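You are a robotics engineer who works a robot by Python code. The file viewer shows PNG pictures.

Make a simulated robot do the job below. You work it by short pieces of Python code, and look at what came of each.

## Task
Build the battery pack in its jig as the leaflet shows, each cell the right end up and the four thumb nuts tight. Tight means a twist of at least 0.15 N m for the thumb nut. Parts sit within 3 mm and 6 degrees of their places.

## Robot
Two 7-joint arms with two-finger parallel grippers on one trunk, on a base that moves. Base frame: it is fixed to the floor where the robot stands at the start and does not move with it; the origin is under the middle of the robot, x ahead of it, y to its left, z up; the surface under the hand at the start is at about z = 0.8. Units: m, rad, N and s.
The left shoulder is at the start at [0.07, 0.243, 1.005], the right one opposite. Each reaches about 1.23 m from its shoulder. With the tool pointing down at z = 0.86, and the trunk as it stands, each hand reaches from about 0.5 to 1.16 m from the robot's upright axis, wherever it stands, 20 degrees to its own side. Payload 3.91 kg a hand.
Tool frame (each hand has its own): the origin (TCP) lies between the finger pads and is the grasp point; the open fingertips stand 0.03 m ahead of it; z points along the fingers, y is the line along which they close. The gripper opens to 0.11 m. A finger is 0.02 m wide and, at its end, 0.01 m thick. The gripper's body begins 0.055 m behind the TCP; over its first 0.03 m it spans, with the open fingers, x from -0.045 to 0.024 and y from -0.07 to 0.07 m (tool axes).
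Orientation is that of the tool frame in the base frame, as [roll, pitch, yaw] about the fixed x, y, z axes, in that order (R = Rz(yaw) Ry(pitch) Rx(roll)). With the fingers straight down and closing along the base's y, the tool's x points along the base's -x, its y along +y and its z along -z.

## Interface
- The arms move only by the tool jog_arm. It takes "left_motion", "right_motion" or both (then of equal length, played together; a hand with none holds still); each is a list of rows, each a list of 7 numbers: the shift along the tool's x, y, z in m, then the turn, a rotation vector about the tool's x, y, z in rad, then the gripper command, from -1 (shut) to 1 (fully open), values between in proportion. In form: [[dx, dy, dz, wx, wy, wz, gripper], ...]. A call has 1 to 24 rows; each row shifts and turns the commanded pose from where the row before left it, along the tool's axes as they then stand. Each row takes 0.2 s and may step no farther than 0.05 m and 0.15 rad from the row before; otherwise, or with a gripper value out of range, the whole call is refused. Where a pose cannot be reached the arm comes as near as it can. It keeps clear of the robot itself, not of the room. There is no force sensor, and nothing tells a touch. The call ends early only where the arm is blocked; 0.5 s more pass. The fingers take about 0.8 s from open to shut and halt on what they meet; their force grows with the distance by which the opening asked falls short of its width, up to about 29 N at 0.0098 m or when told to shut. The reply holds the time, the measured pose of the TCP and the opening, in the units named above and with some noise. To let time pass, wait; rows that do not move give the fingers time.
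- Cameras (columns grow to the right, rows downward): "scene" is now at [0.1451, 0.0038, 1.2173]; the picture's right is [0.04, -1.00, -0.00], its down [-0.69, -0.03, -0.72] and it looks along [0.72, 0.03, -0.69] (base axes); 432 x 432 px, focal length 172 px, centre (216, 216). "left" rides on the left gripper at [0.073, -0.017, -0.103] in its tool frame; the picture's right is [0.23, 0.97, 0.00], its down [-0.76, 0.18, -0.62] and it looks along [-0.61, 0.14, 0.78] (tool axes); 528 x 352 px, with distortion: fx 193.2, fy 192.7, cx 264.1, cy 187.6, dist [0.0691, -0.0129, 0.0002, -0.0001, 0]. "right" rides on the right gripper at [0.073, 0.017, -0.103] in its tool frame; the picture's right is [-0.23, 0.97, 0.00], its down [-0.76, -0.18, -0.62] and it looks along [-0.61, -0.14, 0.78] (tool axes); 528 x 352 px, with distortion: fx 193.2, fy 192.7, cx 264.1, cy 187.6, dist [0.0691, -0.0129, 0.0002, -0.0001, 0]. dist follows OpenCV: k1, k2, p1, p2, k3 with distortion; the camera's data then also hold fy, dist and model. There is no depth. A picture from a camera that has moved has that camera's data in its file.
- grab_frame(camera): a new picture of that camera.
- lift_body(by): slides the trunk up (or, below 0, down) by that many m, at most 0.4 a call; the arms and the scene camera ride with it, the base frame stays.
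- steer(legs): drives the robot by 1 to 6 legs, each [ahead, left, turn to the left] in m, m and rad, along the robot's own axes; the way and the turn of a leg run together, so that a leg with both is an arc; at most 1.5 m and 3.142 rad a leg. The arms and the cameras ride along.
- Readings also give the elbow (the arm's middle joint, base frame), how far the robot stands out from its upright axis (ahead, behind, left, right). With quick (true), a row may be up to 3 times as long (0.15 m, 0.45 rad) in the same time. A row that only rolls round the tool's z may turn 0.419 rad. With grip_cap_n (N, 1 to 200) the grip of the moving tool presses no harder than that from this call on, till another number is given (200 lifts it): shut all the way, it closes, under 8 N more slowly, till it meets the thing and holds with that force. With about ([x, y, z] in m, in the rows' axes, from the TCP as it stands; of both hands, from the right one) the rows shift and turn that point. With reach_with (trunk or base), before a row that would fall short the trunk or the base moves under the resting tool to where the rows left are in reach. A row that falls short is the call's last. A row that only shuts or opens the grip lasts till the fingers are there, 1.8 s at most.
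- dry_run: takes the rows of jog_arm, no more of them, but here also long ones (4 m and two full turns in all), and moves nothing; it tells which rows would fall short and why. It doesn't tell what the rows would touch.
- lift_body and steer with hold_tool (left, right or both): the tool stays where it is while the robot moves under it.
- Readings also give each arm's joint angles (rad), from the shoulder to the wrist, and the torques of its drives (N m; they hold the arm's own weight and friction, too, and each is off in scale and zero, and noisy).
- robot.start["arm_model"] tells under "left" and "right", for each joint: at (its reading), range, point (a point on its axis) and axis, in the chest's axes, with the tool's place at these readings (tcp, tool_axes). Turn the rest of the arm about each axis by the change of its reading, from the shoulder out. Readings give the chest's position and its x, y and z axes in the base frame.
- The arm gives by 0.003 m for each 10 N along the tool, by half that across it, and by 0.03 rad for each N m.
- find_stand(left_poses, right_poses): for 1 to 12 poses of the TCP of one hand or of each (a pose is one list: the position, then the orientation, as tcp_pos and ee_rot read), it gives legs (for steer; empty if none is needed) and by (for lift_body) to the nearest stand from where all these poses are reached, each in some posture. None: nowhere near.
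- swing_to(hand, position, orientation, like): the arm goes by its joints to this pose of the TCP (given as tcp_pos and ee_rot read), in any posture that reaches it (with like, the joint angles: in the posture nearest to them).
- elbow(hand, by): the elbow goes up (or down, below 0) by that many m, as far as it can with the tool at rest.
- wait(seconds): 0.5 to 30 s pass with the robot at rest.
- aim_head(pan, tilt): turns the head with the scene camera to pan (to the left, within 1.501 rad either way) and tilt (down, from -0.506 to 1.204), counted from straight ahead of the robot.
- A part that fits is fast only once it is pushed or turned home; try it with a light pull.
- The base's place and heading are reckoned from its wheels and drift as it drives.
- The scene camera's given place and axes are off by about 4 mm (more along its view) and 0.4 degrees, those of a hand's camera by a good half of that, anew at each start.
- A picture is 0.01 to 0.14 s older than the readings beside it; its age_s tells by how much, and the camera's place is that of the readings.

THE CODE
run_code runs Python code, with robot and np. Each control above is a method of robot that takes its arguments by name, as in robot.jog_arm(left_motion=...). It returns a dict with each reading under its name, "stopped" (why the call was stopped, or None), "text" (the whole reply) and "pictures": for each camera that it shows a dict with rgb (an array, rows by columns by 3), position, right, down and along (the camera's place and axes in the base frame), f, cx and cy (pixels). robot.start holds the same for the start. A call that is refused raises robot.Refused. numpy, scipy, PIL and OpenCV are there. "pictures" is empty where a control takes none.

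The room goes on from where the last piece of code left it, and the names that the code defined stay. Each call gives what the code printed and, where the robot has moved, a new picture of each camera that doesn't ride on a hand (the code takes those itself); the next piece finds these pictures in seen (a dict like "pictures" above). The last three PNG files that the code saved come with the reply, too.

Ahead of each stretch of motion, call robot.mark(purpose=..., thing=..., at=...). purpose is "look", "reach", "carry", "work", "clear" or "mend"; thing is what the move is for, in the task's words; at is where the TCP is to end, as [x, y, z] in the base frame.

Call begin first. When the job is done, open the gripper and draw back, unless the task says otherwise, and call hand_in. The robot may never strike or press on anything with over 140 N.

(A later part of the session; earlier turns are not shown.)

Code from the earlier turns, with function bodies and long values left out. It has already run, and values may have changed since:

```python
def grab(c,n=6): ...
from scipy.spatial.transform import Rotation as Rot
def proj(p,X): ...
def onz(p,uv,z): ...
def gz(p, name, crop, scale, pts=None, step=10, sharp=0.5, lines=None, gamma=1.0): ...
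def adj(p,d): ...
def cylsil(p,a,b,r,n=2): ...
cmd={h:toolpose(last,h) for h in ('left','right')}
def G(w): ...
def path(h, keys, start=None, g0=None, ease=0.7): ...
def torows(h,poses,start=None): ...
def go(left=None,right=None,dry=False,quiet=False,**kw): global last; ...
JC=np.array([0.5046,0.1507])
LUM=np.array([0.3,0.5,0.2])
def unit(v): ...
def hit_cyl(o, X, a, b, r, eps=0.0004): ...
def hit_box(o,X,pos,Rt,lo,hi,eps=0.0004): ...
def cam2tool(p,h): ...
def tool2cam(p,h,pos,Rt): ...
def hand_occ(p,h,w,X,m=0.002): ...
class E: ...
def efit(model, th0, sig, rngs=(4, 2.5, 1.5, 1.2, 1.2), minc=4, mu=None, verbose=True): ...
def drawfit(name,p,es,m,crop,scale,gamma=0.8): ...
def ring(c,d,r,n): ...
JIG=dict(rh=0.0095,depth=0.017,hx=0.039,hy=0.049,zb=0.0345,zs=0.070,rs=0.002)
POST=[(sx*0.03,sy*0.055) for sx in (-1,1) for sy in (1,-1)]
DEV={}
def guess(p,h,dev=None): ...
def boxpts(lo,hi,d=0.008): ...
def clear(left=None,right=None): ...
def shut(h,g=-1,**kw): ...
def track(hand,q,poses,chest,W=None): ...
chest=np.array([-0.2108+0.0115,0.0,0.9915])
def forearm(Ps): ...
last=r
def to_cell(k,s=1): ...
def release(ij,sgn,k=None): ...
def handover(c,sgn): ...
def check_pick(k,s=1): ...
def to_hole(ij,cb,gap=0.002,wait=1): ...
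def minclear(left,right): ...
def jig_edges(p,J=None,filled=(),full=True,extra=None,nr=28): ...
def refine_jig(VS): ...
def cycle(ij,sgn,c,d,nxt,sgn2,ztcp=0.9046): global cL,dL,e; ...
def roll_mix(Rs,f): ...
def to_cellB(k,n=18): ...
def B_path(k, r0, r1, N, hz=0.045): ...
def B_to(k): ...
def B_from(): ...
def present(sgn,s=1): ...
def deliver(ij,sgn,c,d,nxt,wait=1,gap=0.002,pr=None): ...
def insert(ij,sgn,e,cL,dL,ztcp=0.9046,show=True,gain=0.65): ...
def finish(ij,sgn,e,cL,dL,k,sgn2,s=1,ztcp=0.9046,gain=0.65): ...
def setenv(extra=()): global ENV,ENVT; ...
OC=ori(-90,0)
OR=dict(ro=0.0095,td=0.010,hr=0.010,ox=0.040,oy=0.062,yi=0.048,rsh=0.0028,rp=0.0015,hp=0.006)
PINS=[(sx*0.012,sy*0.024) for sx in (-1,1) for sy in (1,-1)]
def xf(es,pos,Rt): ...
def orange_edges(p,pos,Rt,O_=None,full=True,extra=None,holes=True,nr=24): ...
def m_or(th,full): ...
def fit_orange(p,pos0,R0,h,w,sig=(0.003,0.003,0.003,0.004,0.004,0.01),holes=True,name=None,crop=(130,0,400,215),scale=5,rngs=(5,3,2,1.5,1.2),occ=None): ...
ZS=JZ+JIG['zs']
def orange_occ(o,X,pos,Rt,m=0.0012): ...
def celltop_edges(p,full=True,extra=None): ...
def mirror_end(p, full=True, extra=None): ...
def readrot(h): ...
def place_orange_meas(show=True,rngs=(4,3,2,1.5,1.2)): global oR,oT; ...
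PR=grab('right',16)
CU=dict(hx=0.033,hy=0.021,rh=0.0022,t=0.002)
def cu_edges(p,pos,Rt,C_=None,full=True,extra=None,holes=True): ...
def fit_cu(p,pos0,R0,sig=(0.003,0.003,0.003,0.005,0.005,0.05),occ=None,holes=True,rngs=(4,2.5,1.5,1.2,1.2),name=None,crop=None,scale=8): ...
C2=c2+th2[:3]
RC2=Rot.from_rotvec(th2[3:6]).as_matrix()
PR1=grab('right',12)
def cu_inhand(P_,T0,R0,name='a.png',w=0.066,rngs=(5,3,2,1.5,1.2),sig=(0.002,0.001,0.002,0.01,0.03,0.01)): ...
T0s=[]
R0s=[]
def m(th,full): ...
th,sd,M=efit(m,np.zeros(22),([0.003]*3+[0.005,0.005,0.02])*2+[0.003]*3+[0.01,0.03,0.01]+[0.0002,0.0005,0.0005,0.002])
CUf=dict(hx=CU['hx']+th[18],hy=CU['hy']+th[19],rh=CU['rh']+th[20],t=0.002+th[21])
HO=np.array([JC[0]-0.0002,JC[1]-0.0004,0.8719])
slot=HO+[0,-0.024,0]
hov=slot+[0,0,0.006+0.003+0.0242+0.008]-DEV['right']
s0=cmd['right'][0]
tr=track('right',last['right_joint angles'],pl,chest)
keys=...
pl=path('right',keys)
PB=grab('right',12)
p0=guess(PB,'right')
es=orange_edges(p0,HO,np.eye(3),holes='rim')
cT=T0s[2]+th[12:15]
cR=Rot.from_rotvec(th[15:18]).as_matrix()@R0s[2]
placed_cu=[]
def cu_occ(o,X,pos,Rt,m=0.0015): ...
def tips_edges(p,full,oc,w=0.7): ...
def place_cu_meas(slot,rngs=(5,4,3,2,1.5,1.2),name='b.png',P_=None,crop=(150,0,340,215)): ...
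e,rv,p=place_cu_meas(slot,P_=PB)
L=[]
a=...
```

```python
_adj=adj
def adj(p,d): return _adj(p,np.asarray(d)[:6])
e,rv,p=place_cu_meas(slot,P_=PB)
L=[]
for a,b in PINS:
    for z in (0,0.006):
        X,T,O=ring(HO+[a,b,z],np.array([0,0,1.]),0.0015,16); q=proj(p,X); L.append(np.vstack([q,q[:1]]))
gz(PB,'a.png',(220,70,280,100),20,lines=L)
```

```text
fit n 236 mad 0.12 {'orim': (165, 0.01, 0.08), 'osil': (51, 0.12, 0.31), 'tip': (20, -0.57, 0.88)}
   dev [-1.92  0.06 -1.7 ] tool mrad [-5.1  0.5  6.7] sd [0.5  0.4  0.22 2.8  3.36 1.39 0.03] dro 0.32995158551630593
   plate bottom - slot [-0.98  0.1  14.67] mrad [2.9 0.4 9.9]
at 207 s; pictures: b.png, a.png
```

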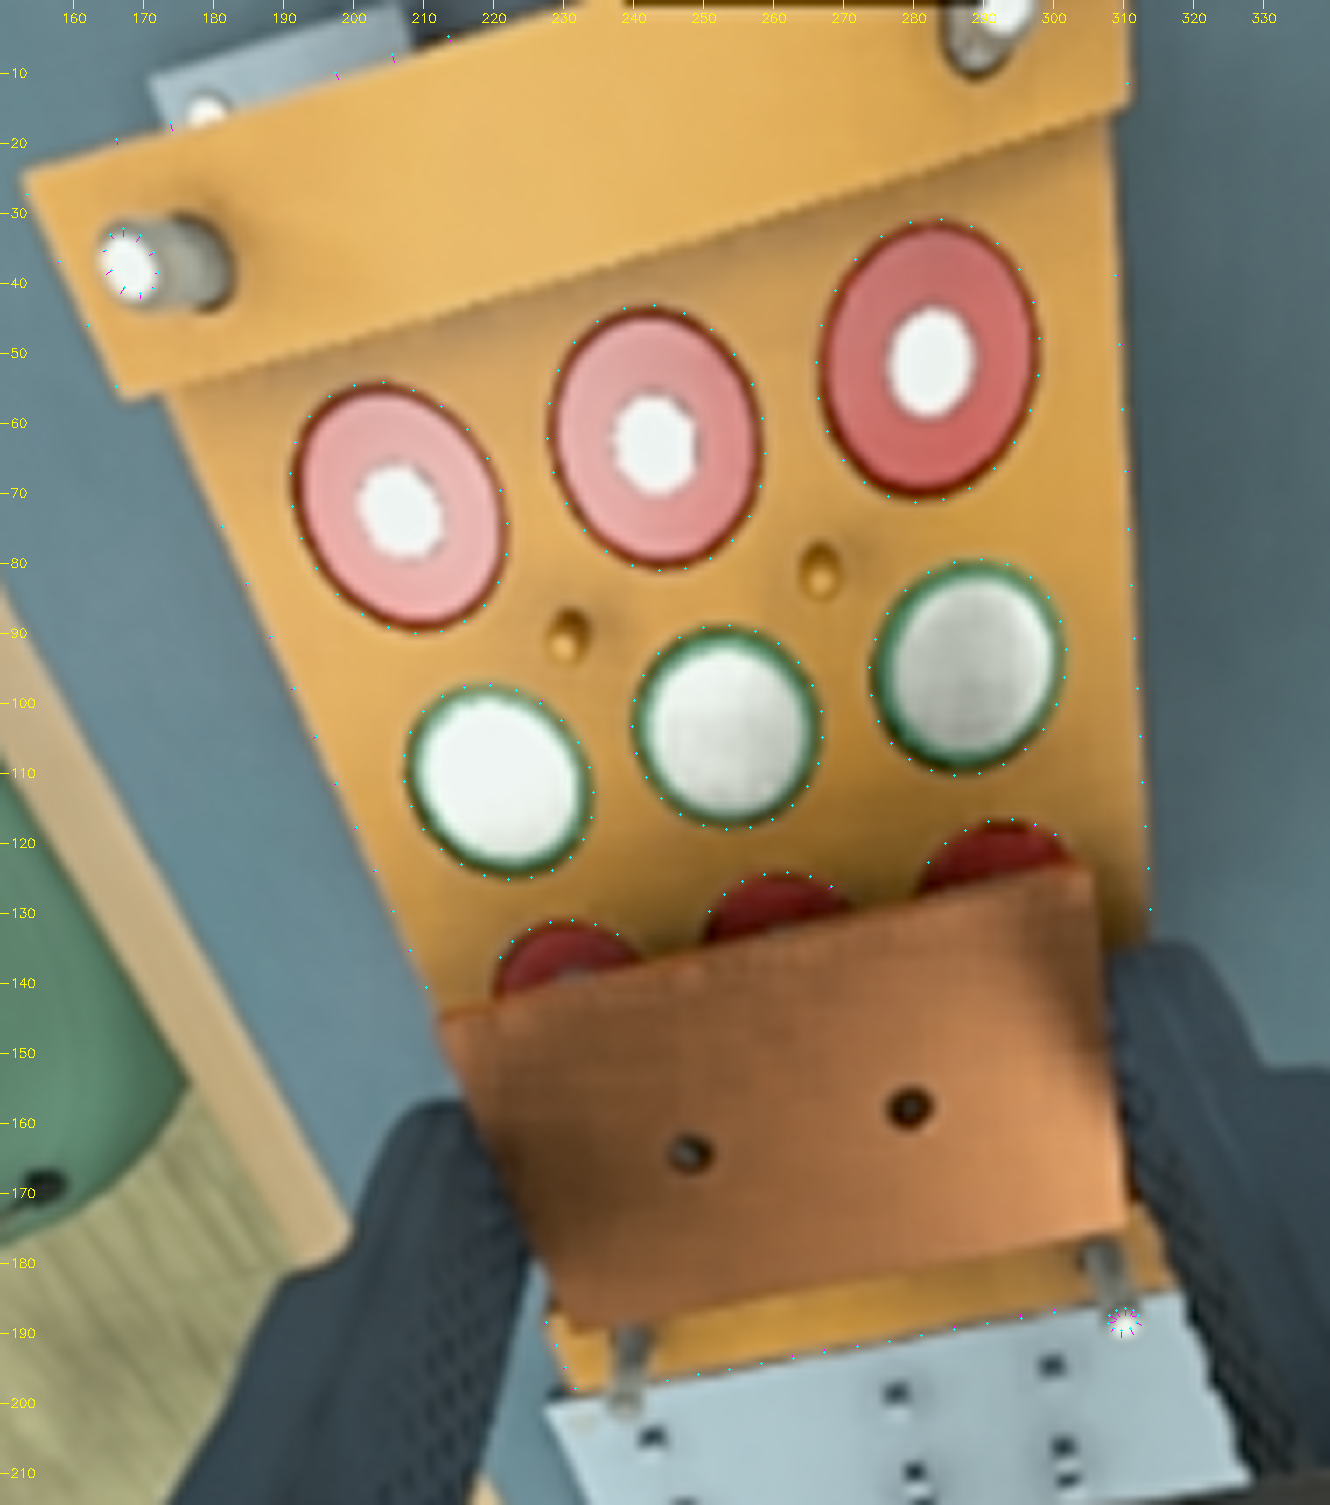

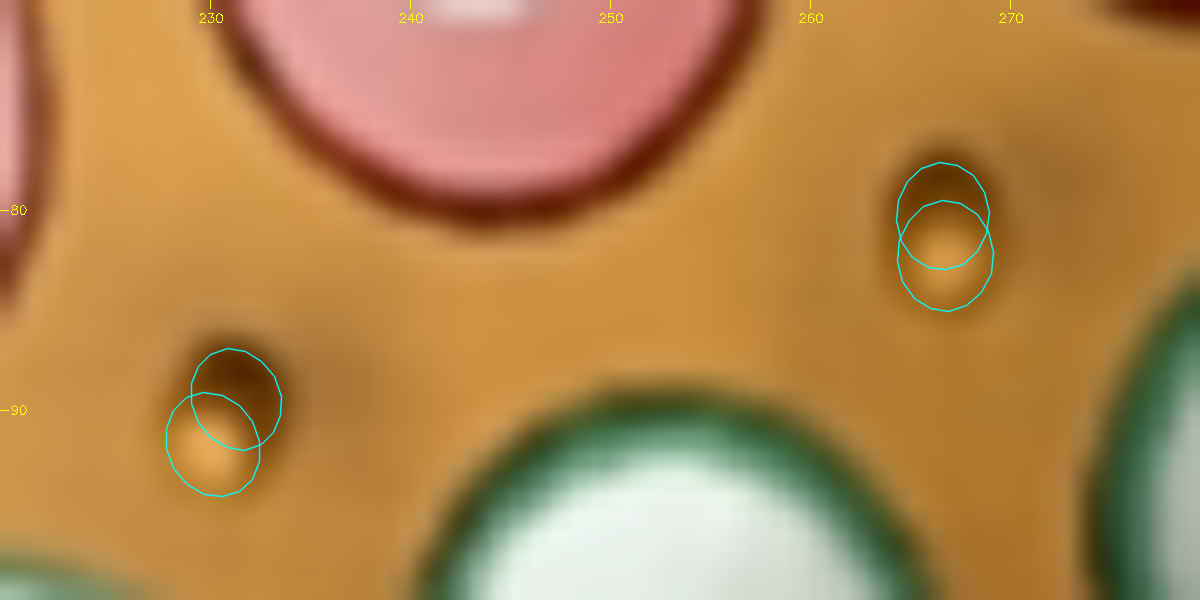

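```python
p0_,R0_=cmd['right']
go(right=[(3,p0_+np.array([0.0007,0,-0.0075]),Rot.from_rotvec([0,0,-0.007]).as_matrix()@R0_,None)])
e,rv,p=place_cu_meas(slot,name=None)
```

```text
t208.2 right [0.506  0.128  0.9044] dev mm [-0.1  1.6 -3.6] mrad [-1.  -2.6  8.2] w 0.0655 q [ 2.13  0.18 -2.08  1.69 -1.04  1.16 -0.32] tau [50.85  3.49 17.53 -8.12  0.16  0.39 -0.34]
  fit n 227 mad 0.13 {'oin': (14, -0.05, 0.06), 'orim': (145, 0.01, 0.09), 'osil': (51, 0.16, 0.4), 'tip': (17, -0.22, 0.72)}
   dev [-1.64  0.83 -3.04] tool mrad [-5.3 -0.6 12.4] sd [0.46 0.36 0.22 2.65 3.28 1.45 0.03] dro 0.3323128570764729
   plate bottom - slot [0.03 0.87 5.84] mrad [ 2.8 -0.7  8.6]
at 208 s; pictures: scene
```

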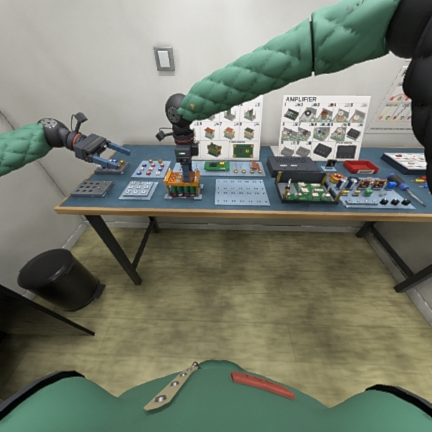

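```python
p0_,R0_=cmd['right']
go(right=[(1,p0_+np.array([0,-0.0005,-0.0003]),None,None),(2,p0_+np.array([0,-0.0005,-0.0030]),None,None)])
PB=grab('right',12)
e,rv,p=place_cu_meas(slot,name=None,P_=PB)
_=cu_inhand(PB,cT,cR,name='a.png',rngs=(3,2,1.5,1.2),sig=(0.001,0.001,0.001,0.01,0.01,0.01))
gz(PB,'a.png',(200,110,330,205),10,gamma=0.6)
```

```text
t209.0 right [0.5048 0.1283 0.9027] dev mm [-1.3  2.4 -2.3] mrad [-1.  -2.6  8.2] w 0.0655 q [ 2.12  0.18 -2.08  1.69 -1.04  1.16 -0.32] tau [50.89  3.18 17.18 -7.67  0.07  0.35 -0.3 ]
  fit n 227 mad 0.13 {'oin': (14, -0.01, 0.04), 'orim': (150, -0.0, 0.1), 'osil': (48, 0.16, 0.36), 'tip': (15, -0.1, 0.79)}
   dev [-1.35  0.14 -1.72] tool mrad [-5.2 -0.6 12.3] sd [0.45 0.36 0.21 2.64 3.26 1.41 0.03] dro 0.31913587066830423
   plate bottom - slot [ 0.32 -0.31  4.15] mrad [ 2.9 -0.7  8.5]
  fit n 82 mad 0.26 {'chole': (28, -0.26, 0.26), 'cx-1': (9, -0.17, 0.22), 'cx1': (12, -0.04, 0.22), 'cy-1': (20, 0.26, 0.35), 'cy1': (13, 0.32, 0.32)}
   in hand [ 0.13 -0.07 23.87] mrad [-3.1 -2.6  6.5] sd [0.26 0.1  0.38 8.1  7.98 6.2 ]
at 209 s; pictures: scene, a.png
```

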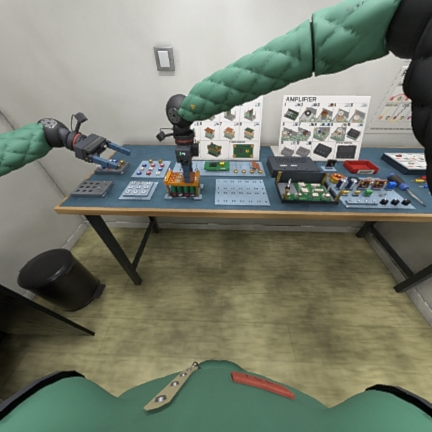

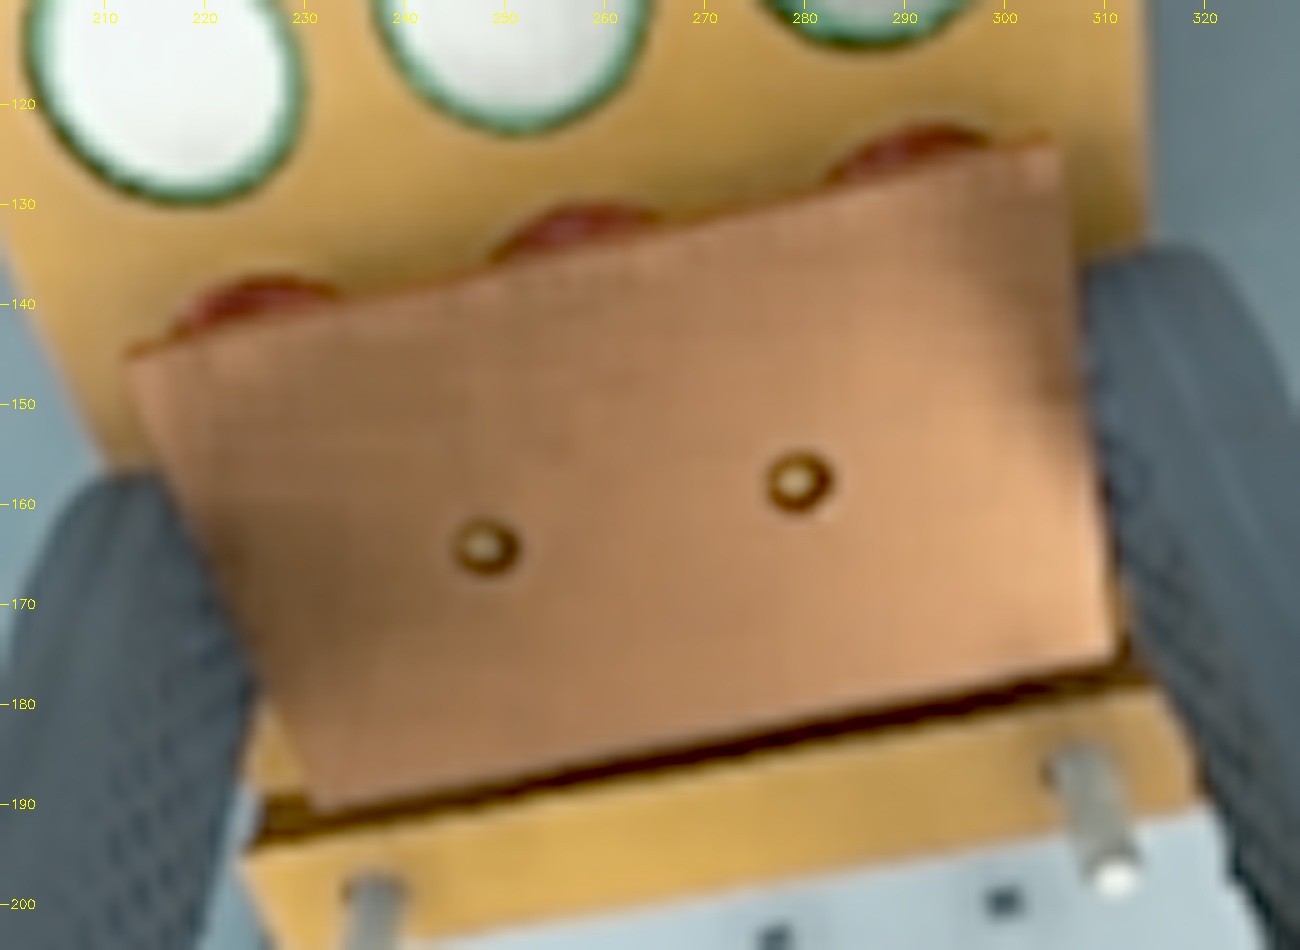

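```python
p0_,R0_=cmd['right']
go(right=[(1,p0_+np.array([0,0.0001,-0.001]),None,None)],quiet=True)
robot.mark(purpose='clear',thing='copper plate',at=(p0_+[0,0,0.04]).tolist())
shut('right',G(0.076))
PB=grab('right',12)
_=cu_inhand(PB,cT+[0,0,0.003],cR,name='a.png',w=0.076,rngs=(3,2,1.5,1.2),sig=(0.002,0.002,0.003,0.02,0.02,0.03))
gz(PB,'a.png',(200,110,330,205),10,gamma=0.6)
gz(PR,'b.png',(160,95,245,220),12,gamma=0.8)
PL=grab('left',12); gz(PL,'c.png',(130,0,310,120),8)
```

```text
t210.2 right [0.5042 0.1268 0.903 ] dev mm [-1.9  0.8 -1. ] mrad [ 1.  -2.6 -0.8] w 0.0757 q [ 2.12  0.18 -2.08  1.69 -1.04  1.16 -0.31] tau [49.95  2.93 16.92 -8.07  0.12  0.42 -0.34]
  fit n 61 mad 0.25 {'chole': (25, -0.32, 0.32), 'cx-1': (5, -0.83, 0.83), 'cx1': (11, -0.07, 0.08), 'cy-1': (20, 0.1, 0.18)}
   in hand [ 0.51 -0.2  27.14] mrad [-12.3   5.   -0.9] sd [ 0.47  0.13  0.76 14.84 13.88 10.34]
at 210 s; pictures: scene, a.png, b.png, c.png
```

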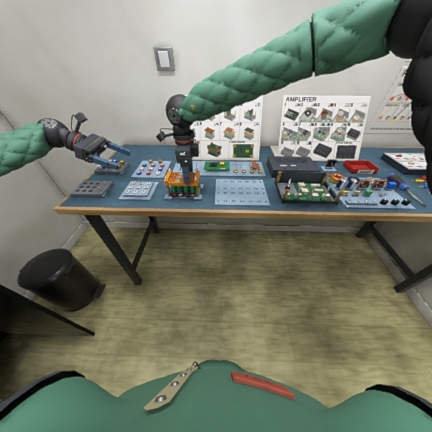

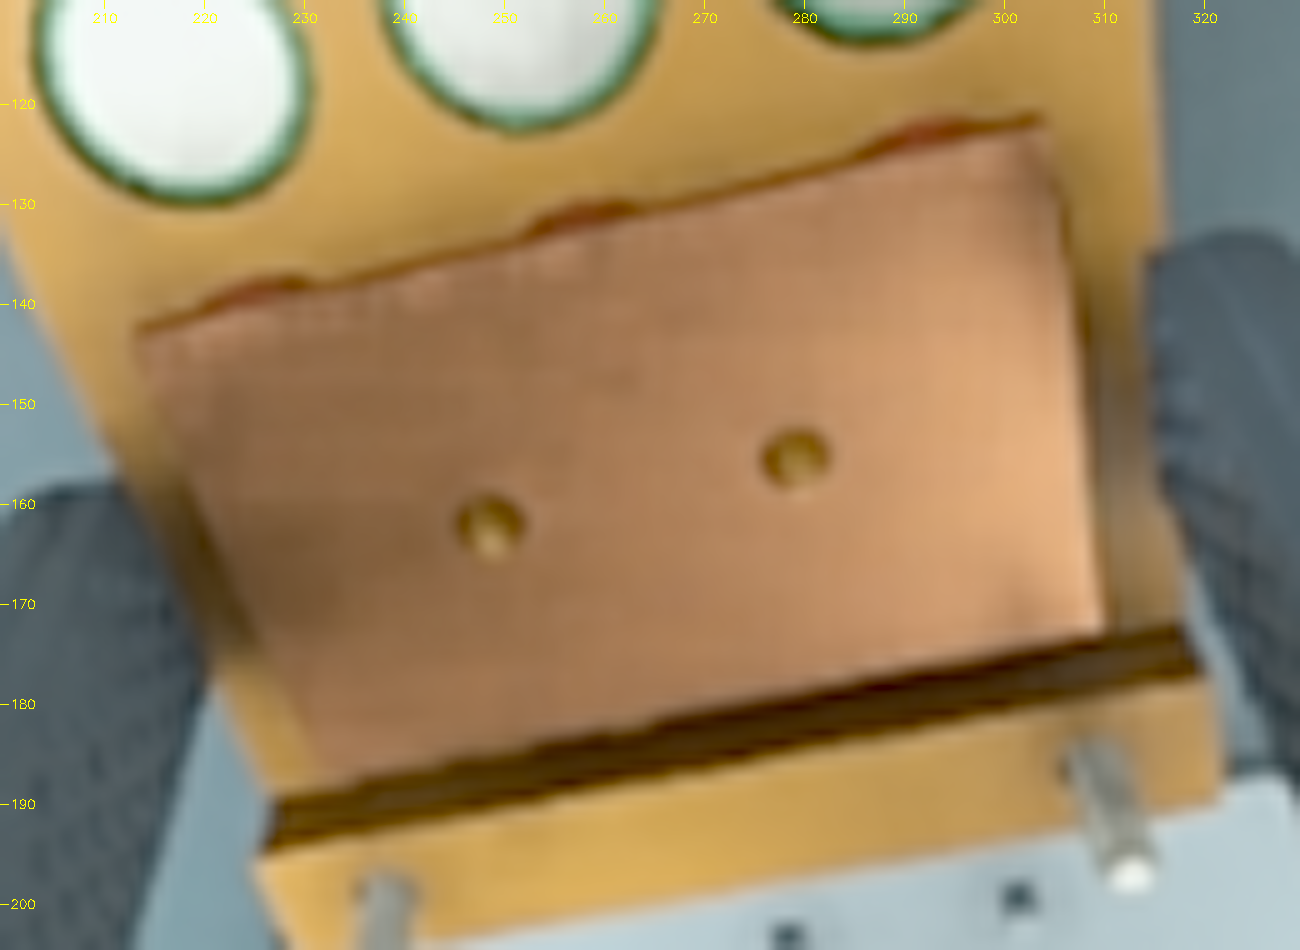

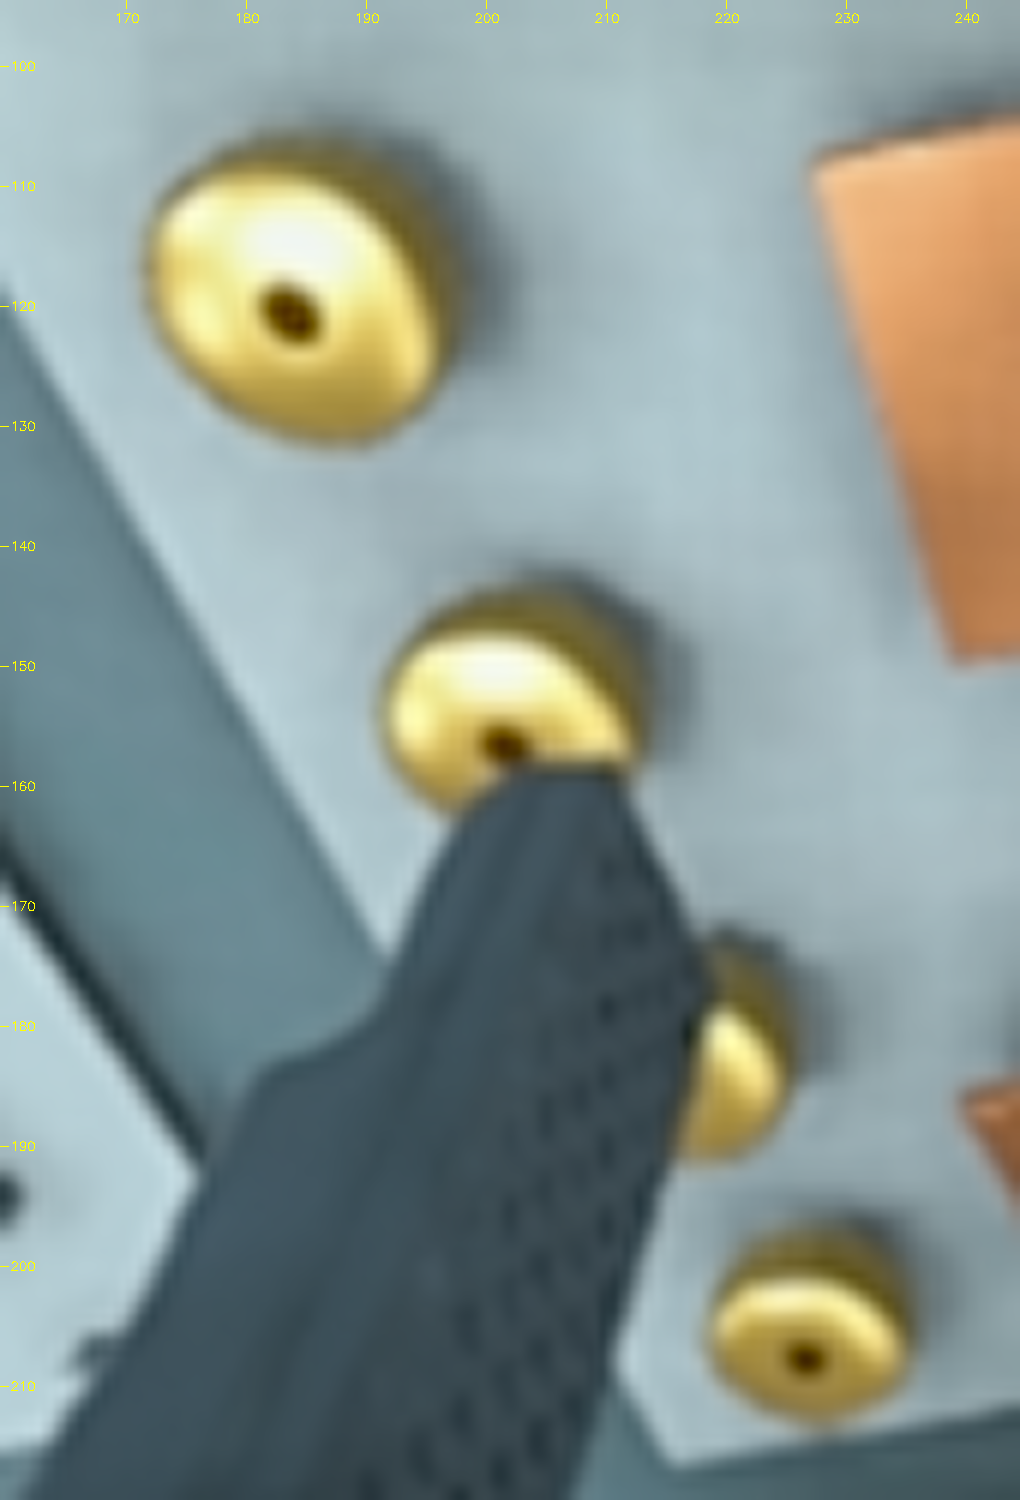

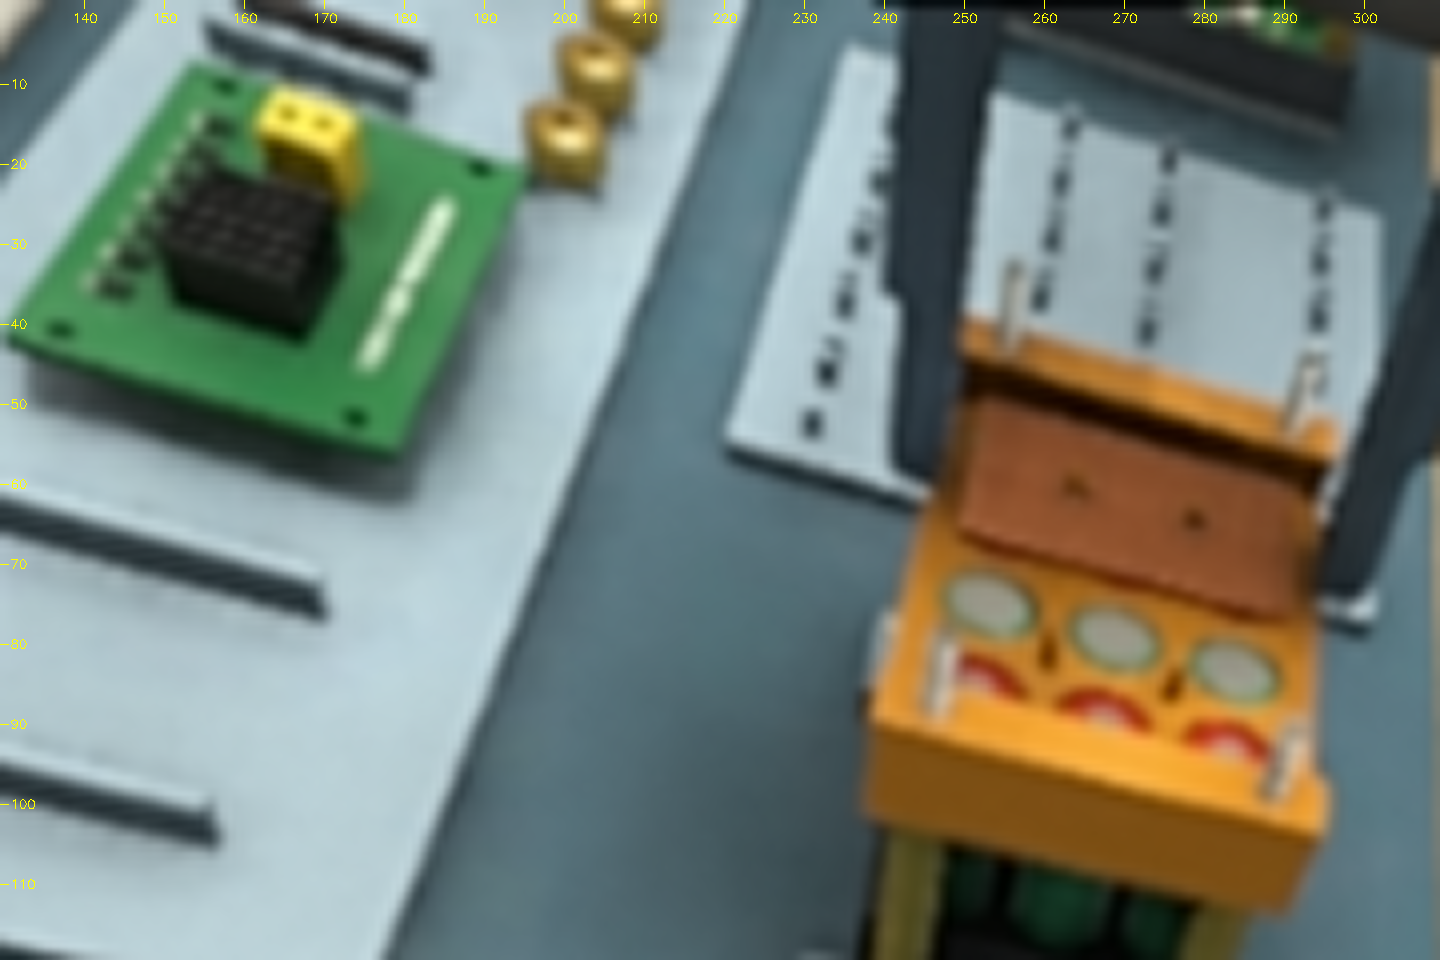

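```python
placed_cu=[slot+[0,0,0.003]]
# put PR and PR1 into one frame through plate 1
pA=tool2cam(PR,'right',np.array([0.729,-0.0949,0.8974])+[-0.001,-0.0001,-0.0024],OC)
posA,RA=cam2tool(pA,'right')
cA=T0s[0]+th[0:3];RcA=Rot.from_rotvec(th[3:6]).as_matrix()@R0s[0]; cB=T0s[1]+th[6:9];RcB=Rot.from_rotvec(th[9:12]).as_matrix()@R0s[1]
Cw=posA+RA@cA;Rw=RA@RcA; RB=Rw@RcB.T; posB=Cw-RB@cB
pB=tool2cam(PR1,'right',posB,RB); print(Cw,posB)
YEL=np.array([0.6,0.4,-1.])
NUT=dict(r=0.010,h=0.011,rh=0.0021)
def nut_edges(p,top,ax=np.array([0,0,1.]),N_=None,full=True,extra=None,bottom=True):
    N_=N_ or NUT;o=p['position'];es=[]
    X,T,O=ring(top,ax,N_['r'],32);front=((o-X)*O).sum(1)/np.linalg.norm(o-X,axis=1)
    es.append(E(X,T,-O,YEL,vis=front<-0.02,tag='nfar'))
    es.append(E(X,T,-O,LUM,vis=front>0.2,tag='nrim',w=0.3))
    es.append(E(X-ax*N_['h'],T,-O,YEL,vis=(front>0.05)&bottom,tag='nbot',w=0.6))
    X,T,O=ring(top,ax,N_['rh'],10); es.append(E(X,T,O,LUM,tag='nhole'))
    for S_ in cylsil(p,top-ax*0.002,top-ax*(N_['h']-0.002),N_['r'],4): es.append(E(S_,ax,unit(top-ax*0.002-S_[0]),YEL,tag='nside',w=0.7))
    if full and extra:
        for e in es: e.vis=e.vis&~extra(e.X)
    return es
N0=np.array([onz(pA,np.array(u),0.814) for u in ((183.6,120.6),(201.5,156.6),(215.5,185),(226.6,207.6))]); print(N0)
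def m(t,full):
    N_=dict(r=NUT['r']+t[9],h=NUT['h']+t[10],rh=NUT['rh']+t[11]);out=[]
    for p in (adj(pA,np.zeros(6)),adj(pB,np.r_[0,0,0,t[12:15]])):
        es=[]
        for k in range(4): es+=nut_edges(p,N0[k]+[t[2*k],t[2*k+1],t[8]],N_=N_,full=full,extra=lambda X:hand_occ(p,'right',0.080,X,0.003))
        out.append((p,es))
    return out
tn,sd,M=efit(m,np.zeros(15),[0.003]*8+[0.004,0.002,0.004,0.001]+[0.003]*3,rngs=(4,3,2,1.5,1.2,1.2))
NP=np.array([N0[k]+[tn[2*k],tn[2*k+1],tn[8]] for k in range(4)]); print(NP,tn[9:]*1000,sd*1000)
mm=m(tn,True); drawfit('a.png',mm[0][0],mm[0][1],M[0],(160,95,245,220),10); drawfit('b.png',mm[1][0],mm[1][1],M[1],(135,125,235,235),10)
```

```text
[ 0.7328 -0.0894  0.8152] [ 0.7306 -0.0906  0.8455]
[[ 0.6579 -0.0686  0.814 ]
 [ 0.6575 -0.1073  0.814 ]
 [ 0.6572 -0.1464  0.814 ]
 [ 0.657  -0.1848  0.814 ]]
  fit n 225 mad 0.16 {'nbot': (60, -0.04, 0.2), 'nfar': (57, -0.06, 0.14), 'nhole': (30, 0.06, 0.15), 'nrim': (46, 0.05, 0.14), 'nside': (32, 0.13, 0.19)}
[[ 0.6584 -0.0685  0.8147]
 [ 0.658  -0.107   0.8147]
 [ 0.6578 -0.1454  0.8147]
 [ 0.6576 -0.1839  0.8147]] [ 0.2183 -1.6816  0.0881  1.0488 -1.5056 -0.1855] [0.7084 0.3936 0.7577 0.7612 0.7818 1.0547 0.7198 1.2923 1.4369 0.127  0.4603 0.1169 1.8768 1.8597 2.3122]
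at 210 s; pictures: a.png, b.png
```

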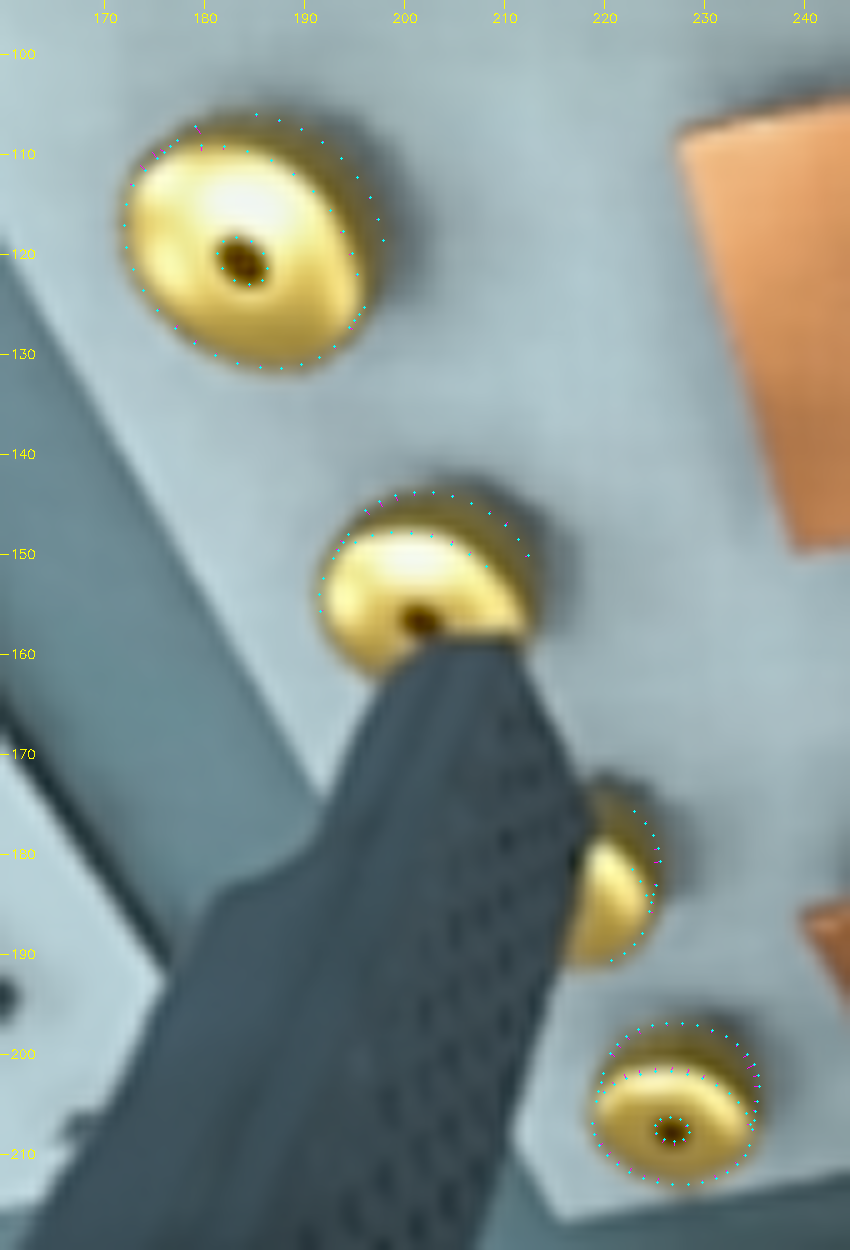

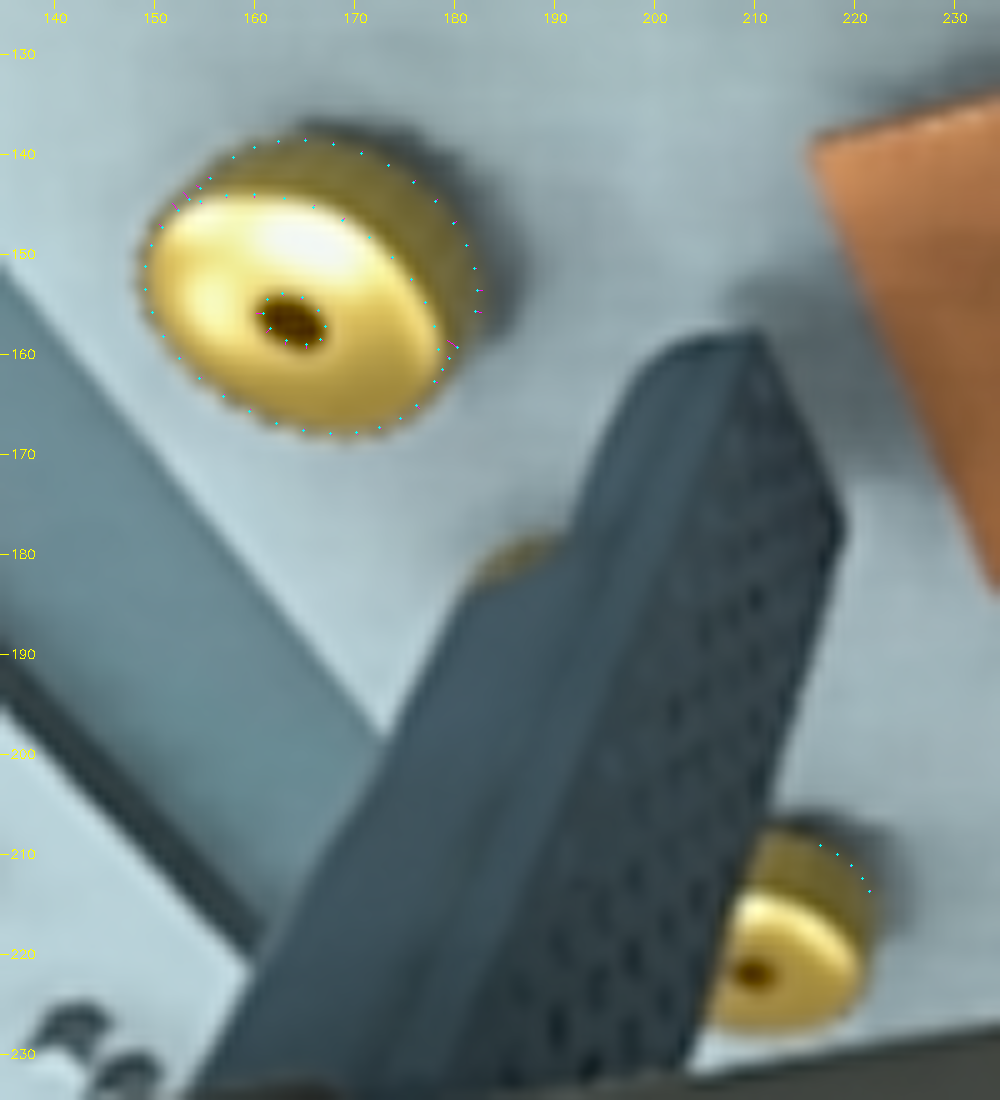

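```python
NUT.update(r=0.0101,h=0.0098,rh=0.0022)
DEVJ=np.array([-0.0015,0.0003,-0.002]); DEVM=np.array([-0.002,-0.0005,-0.0028])
RG2=RC2@OC
g2=C2+RC2@[0,0.006,0.0248]; pre=g2+RC2[:,2]*0.012-DEVM; print(g2,pre)
s0=cmd['right'][0]
keys=[(2,s0+[0,0,0.036],None,None),(2,s0+[0.025,-0.03,0.048],None,None),(7,pre+[-0.015,0.012,0.045],RG2,G(0.075)),(3,pre,None,None)]
pl=path('right',keys); tr=track('right',last['right_joint angles'],pl,chest)
print('forearm',min(forearm(t[1]) for t in tr),np.round(tr[-1][0],2),np.round(tr[-1][1][3],3))
setenv([boxpts((0.465,0.088,0.86),(0.545,0.213,0.872)),boxpts((0.66,-0.04,0.81),(0.745,0.085,0.838))]+[boxpts(n-[0.01,0.01,0.01],n+[0.01,0.01,0]) for n in NP])
clear(None,pl+[(g2-DEVM,RG2,G(0.075))])
a=np.array(torows('right',pl)); print(np.round(np.linalg.norm(a[:,:3],axis=1),3),np.linalg.norm(a[:,3:6],axis=1).max())
```

```text
[ 0.7192 -0.1746  0.8386] [ 0.7212 -0.1785  0.8525]
forearm 0.20033277098878477 [ 1.86  0.6  -2.01  1.34 -0.94  1.16 -1.02] [ 0.31  -0.521  1.114]
 Lbody [238 238 238 238 238 238 238 238 238 238 238 238 238 238 238]
 Lfing [153 153 153 153 153 153 153 153 153 153 153 153 153 153 153]
 Rbody [ 79  98 106 110 108 113 135 146 118  93  82  66  48  37  26]
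 Rfing [16 22 22 26 33 57 65 61 72 60 50 34 16  7  5]
   L-R [137 146 159 177 208 250 300 354 405 449 480 485 489 492 487]
[0.016 0.02  0.017 0.024 0.038 0.049 0.054 0.055 0.052 0.043 0.03  0.018 0.019 0.012] 0.06199493891959072
at 210 s; pictures: none, as the robot has not moved
```

```python
keys=[(2,s0+[0,0,0.036],None,None),(2,s0+[0.025,-0.03,0.048],None,None),(8,pre+[-0.015,0.012,0.045],RG2,G(0.075)),(3,pre,None,None)]
pl=path('right',keys); print(np.linalg.norm(np.array(torows('right',pl))[:,:3],axis=1).max())
robot.mark(purpose='reach',thing='second copper plate',at=(g2-DEVM).tolist())
go(right=pl)
DEV['right']=DEVM.copy()
PC=grab('right',12); pr=guess(PC,'right')
C2b,RC2b,sd=fit_cu(pr,C2,RC2,sig=(0.003,0.003,0.003,0.02,0.01,0.03),occ=lambda X:hand_occ(pr,'right',0.076,X),rngs=(6,4,2.5,1.5,1.2),name='b.png',crop=(150,70,370,235),scale=7)
print(C2b,Rot.from_matrix(RC2b).as_rotvec(),sd*1000)
PL=grab('left',12); gz(PL,'c.png',(220,20,320,120),10)
```

```text
0.04802292168827531
t213.6 right [ 0.7203 -0.1763  0.8494] dev mm [-0.9  2.2 -3.1] mrad [4.8 2.3 3.2] w 0.0757 q [ 1.86  0.59 -2.01  1.34 -0.94  1.14 -1.02] tau [57.21 -4.24 19.67 -4.57  0.38  0.22 -0.31]
  fit n 96 mad 0.08 {'chole': (28, 0.11, 0.11), 'cx-1': (14, -0.07, 0.08), 'cx1': (14, -0.01, 0.07), 'cy-1': (20, 0.07, 0.08), 'cy1': (20, 0.05, 0.06)}
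[ 0.7208 -0.1697  0.8148] [0.3521 0.0026 0.0025] [0.0893 0.0811 0.4153 8.602  8.3327 3.7841]
at 214 s; pictures: scene, b.png, c.png
```

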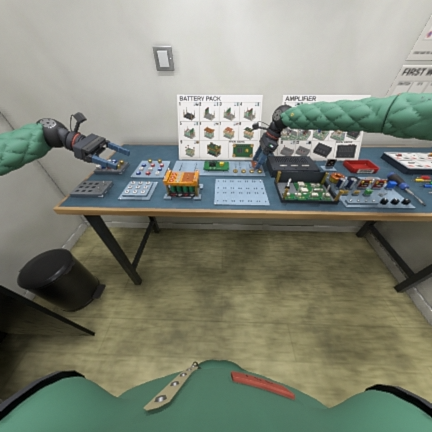

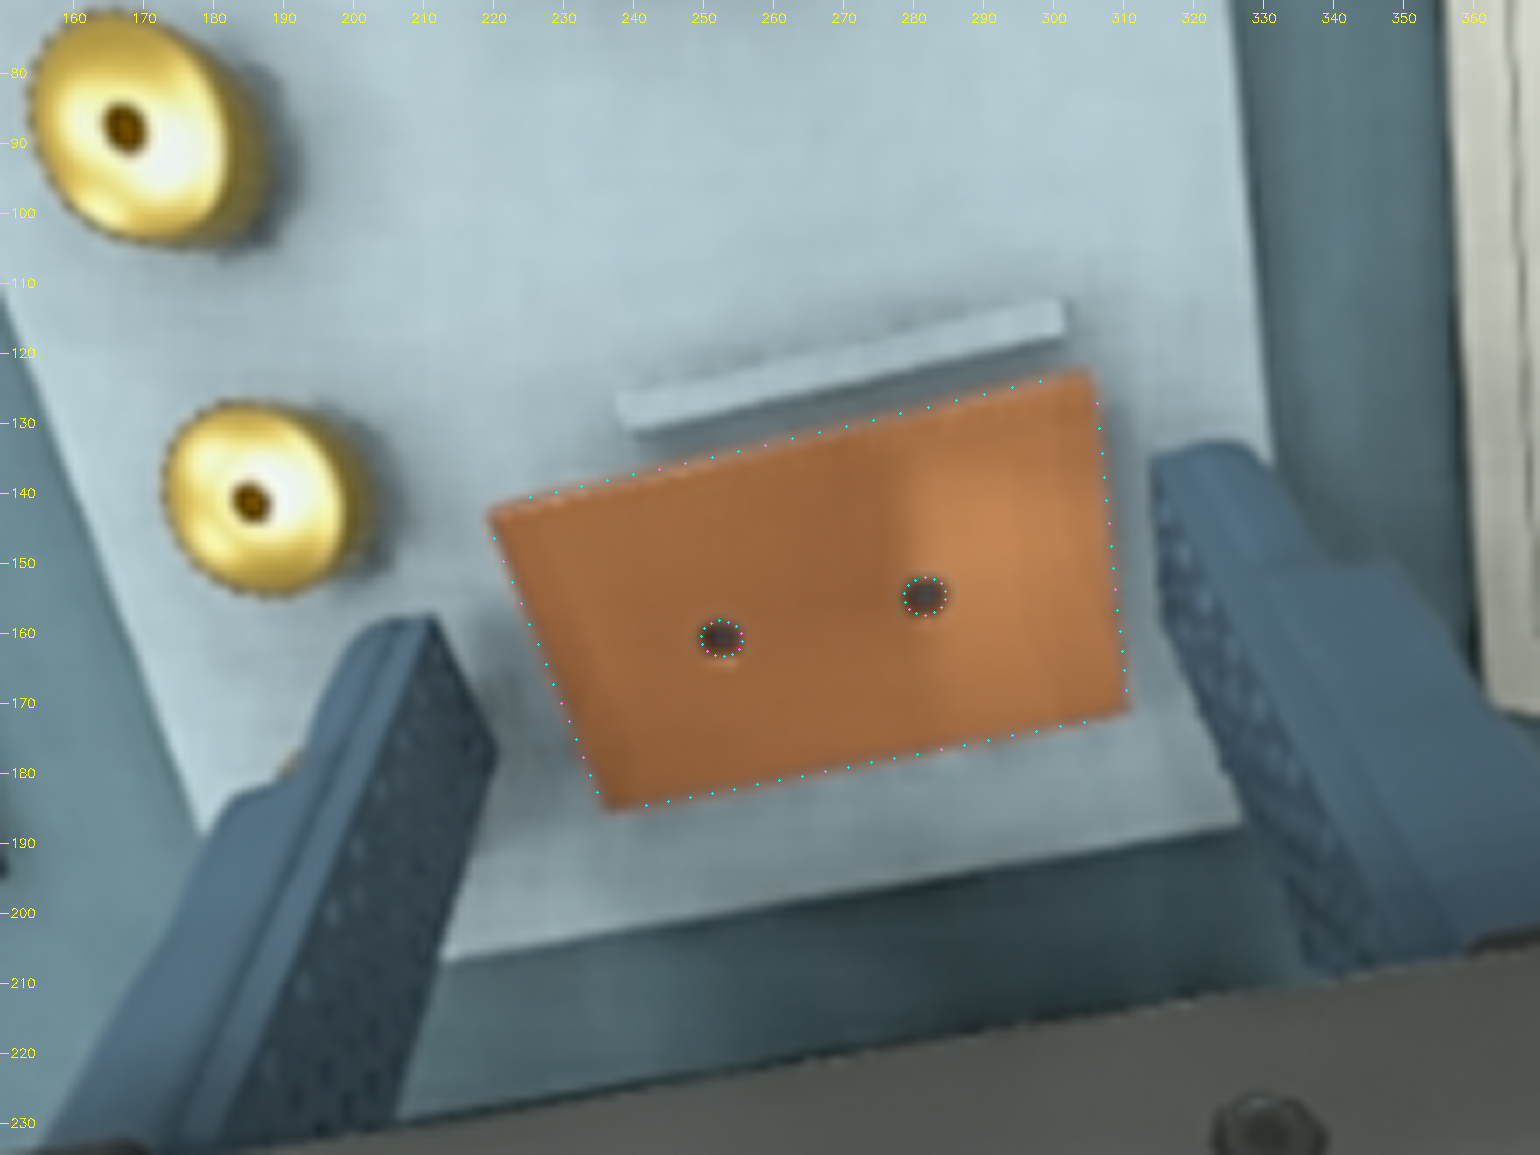

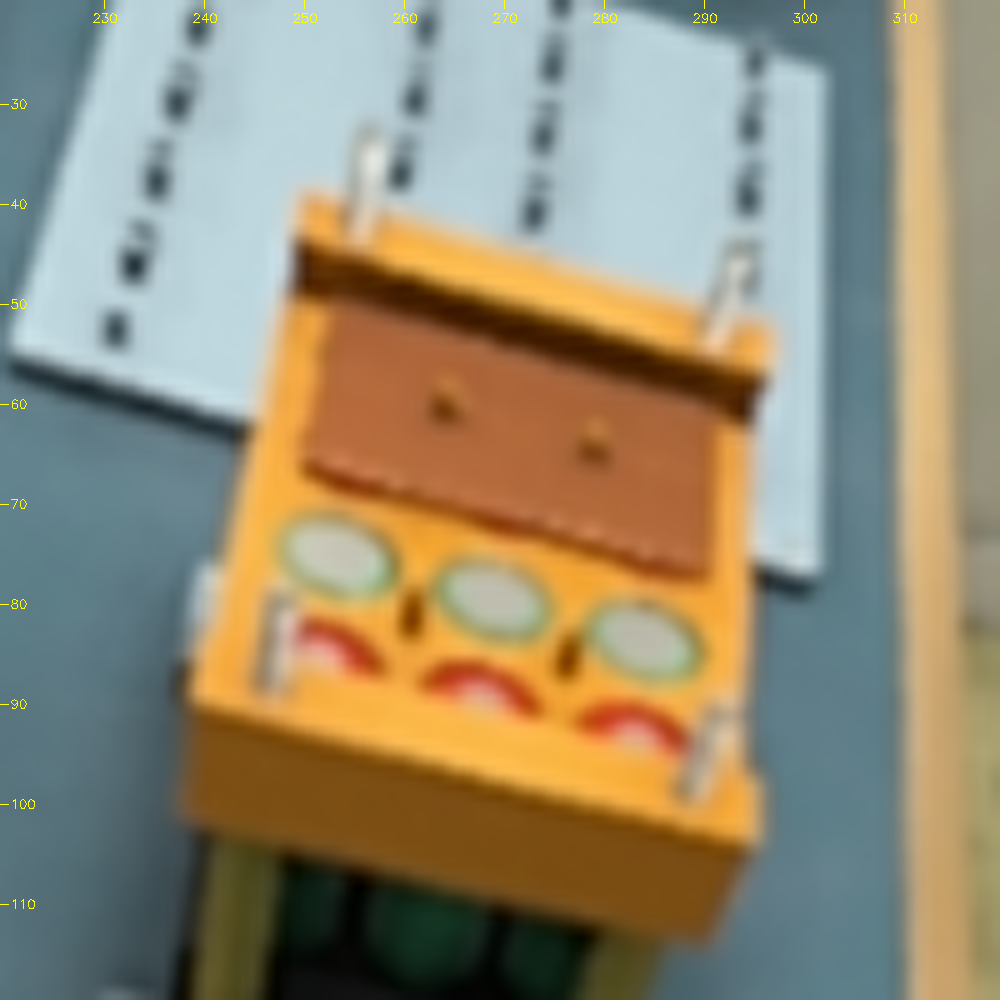

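```python
RG2=Rot.from_rotvec([0.356,0.0,0.001]).as_matrix()@OC
g2=C2b+RC2b@[0,0.005,0.0252]; t=g2-DEV['right']; d=t-cmd['right'][0]; print(d)
go(right=[(3,cmd['right'][0]+d*[0.8,1,1],RG2,None)],quiet=True)
shut('right')
PA=grab('right',12); cT,cR=cu_inhand(PA,np.array([-0.005,0,0.025]),OC.T)
```

```text
[ 0.0016  0.0053 -0.0096]
t215.7 right [ 0.7221 -0.1692  0.8412] dev mm [-0.4  4.  -1.8] mrad [ 2.  -0.4  5. ] w 0.0654 q [ 1.85  0.58 -2.02  1.34 -0.96  1.13 -1.01] tau [58.16 -3.9  19.79 -4.79  0.42  0.17 -0.31]
  fit n 96 mad 0.13 {'chole': (28, 0.29, 0.29), 'cx-1': (14, -0.03, 0.11), 'cx1': (14, -0.04, 0.11), 'cy-1': (20, 0.03, 0.07), 'cy1': (20, -0.0, 0.07)}
   in hand [-5.4 -0.1 25.7] mrad [-20.8  -3.6  -6.7] sd [0.21 0.09 0.34 7.48 8.09 4.67]
at 216 s; pictures: scene, a.png
```

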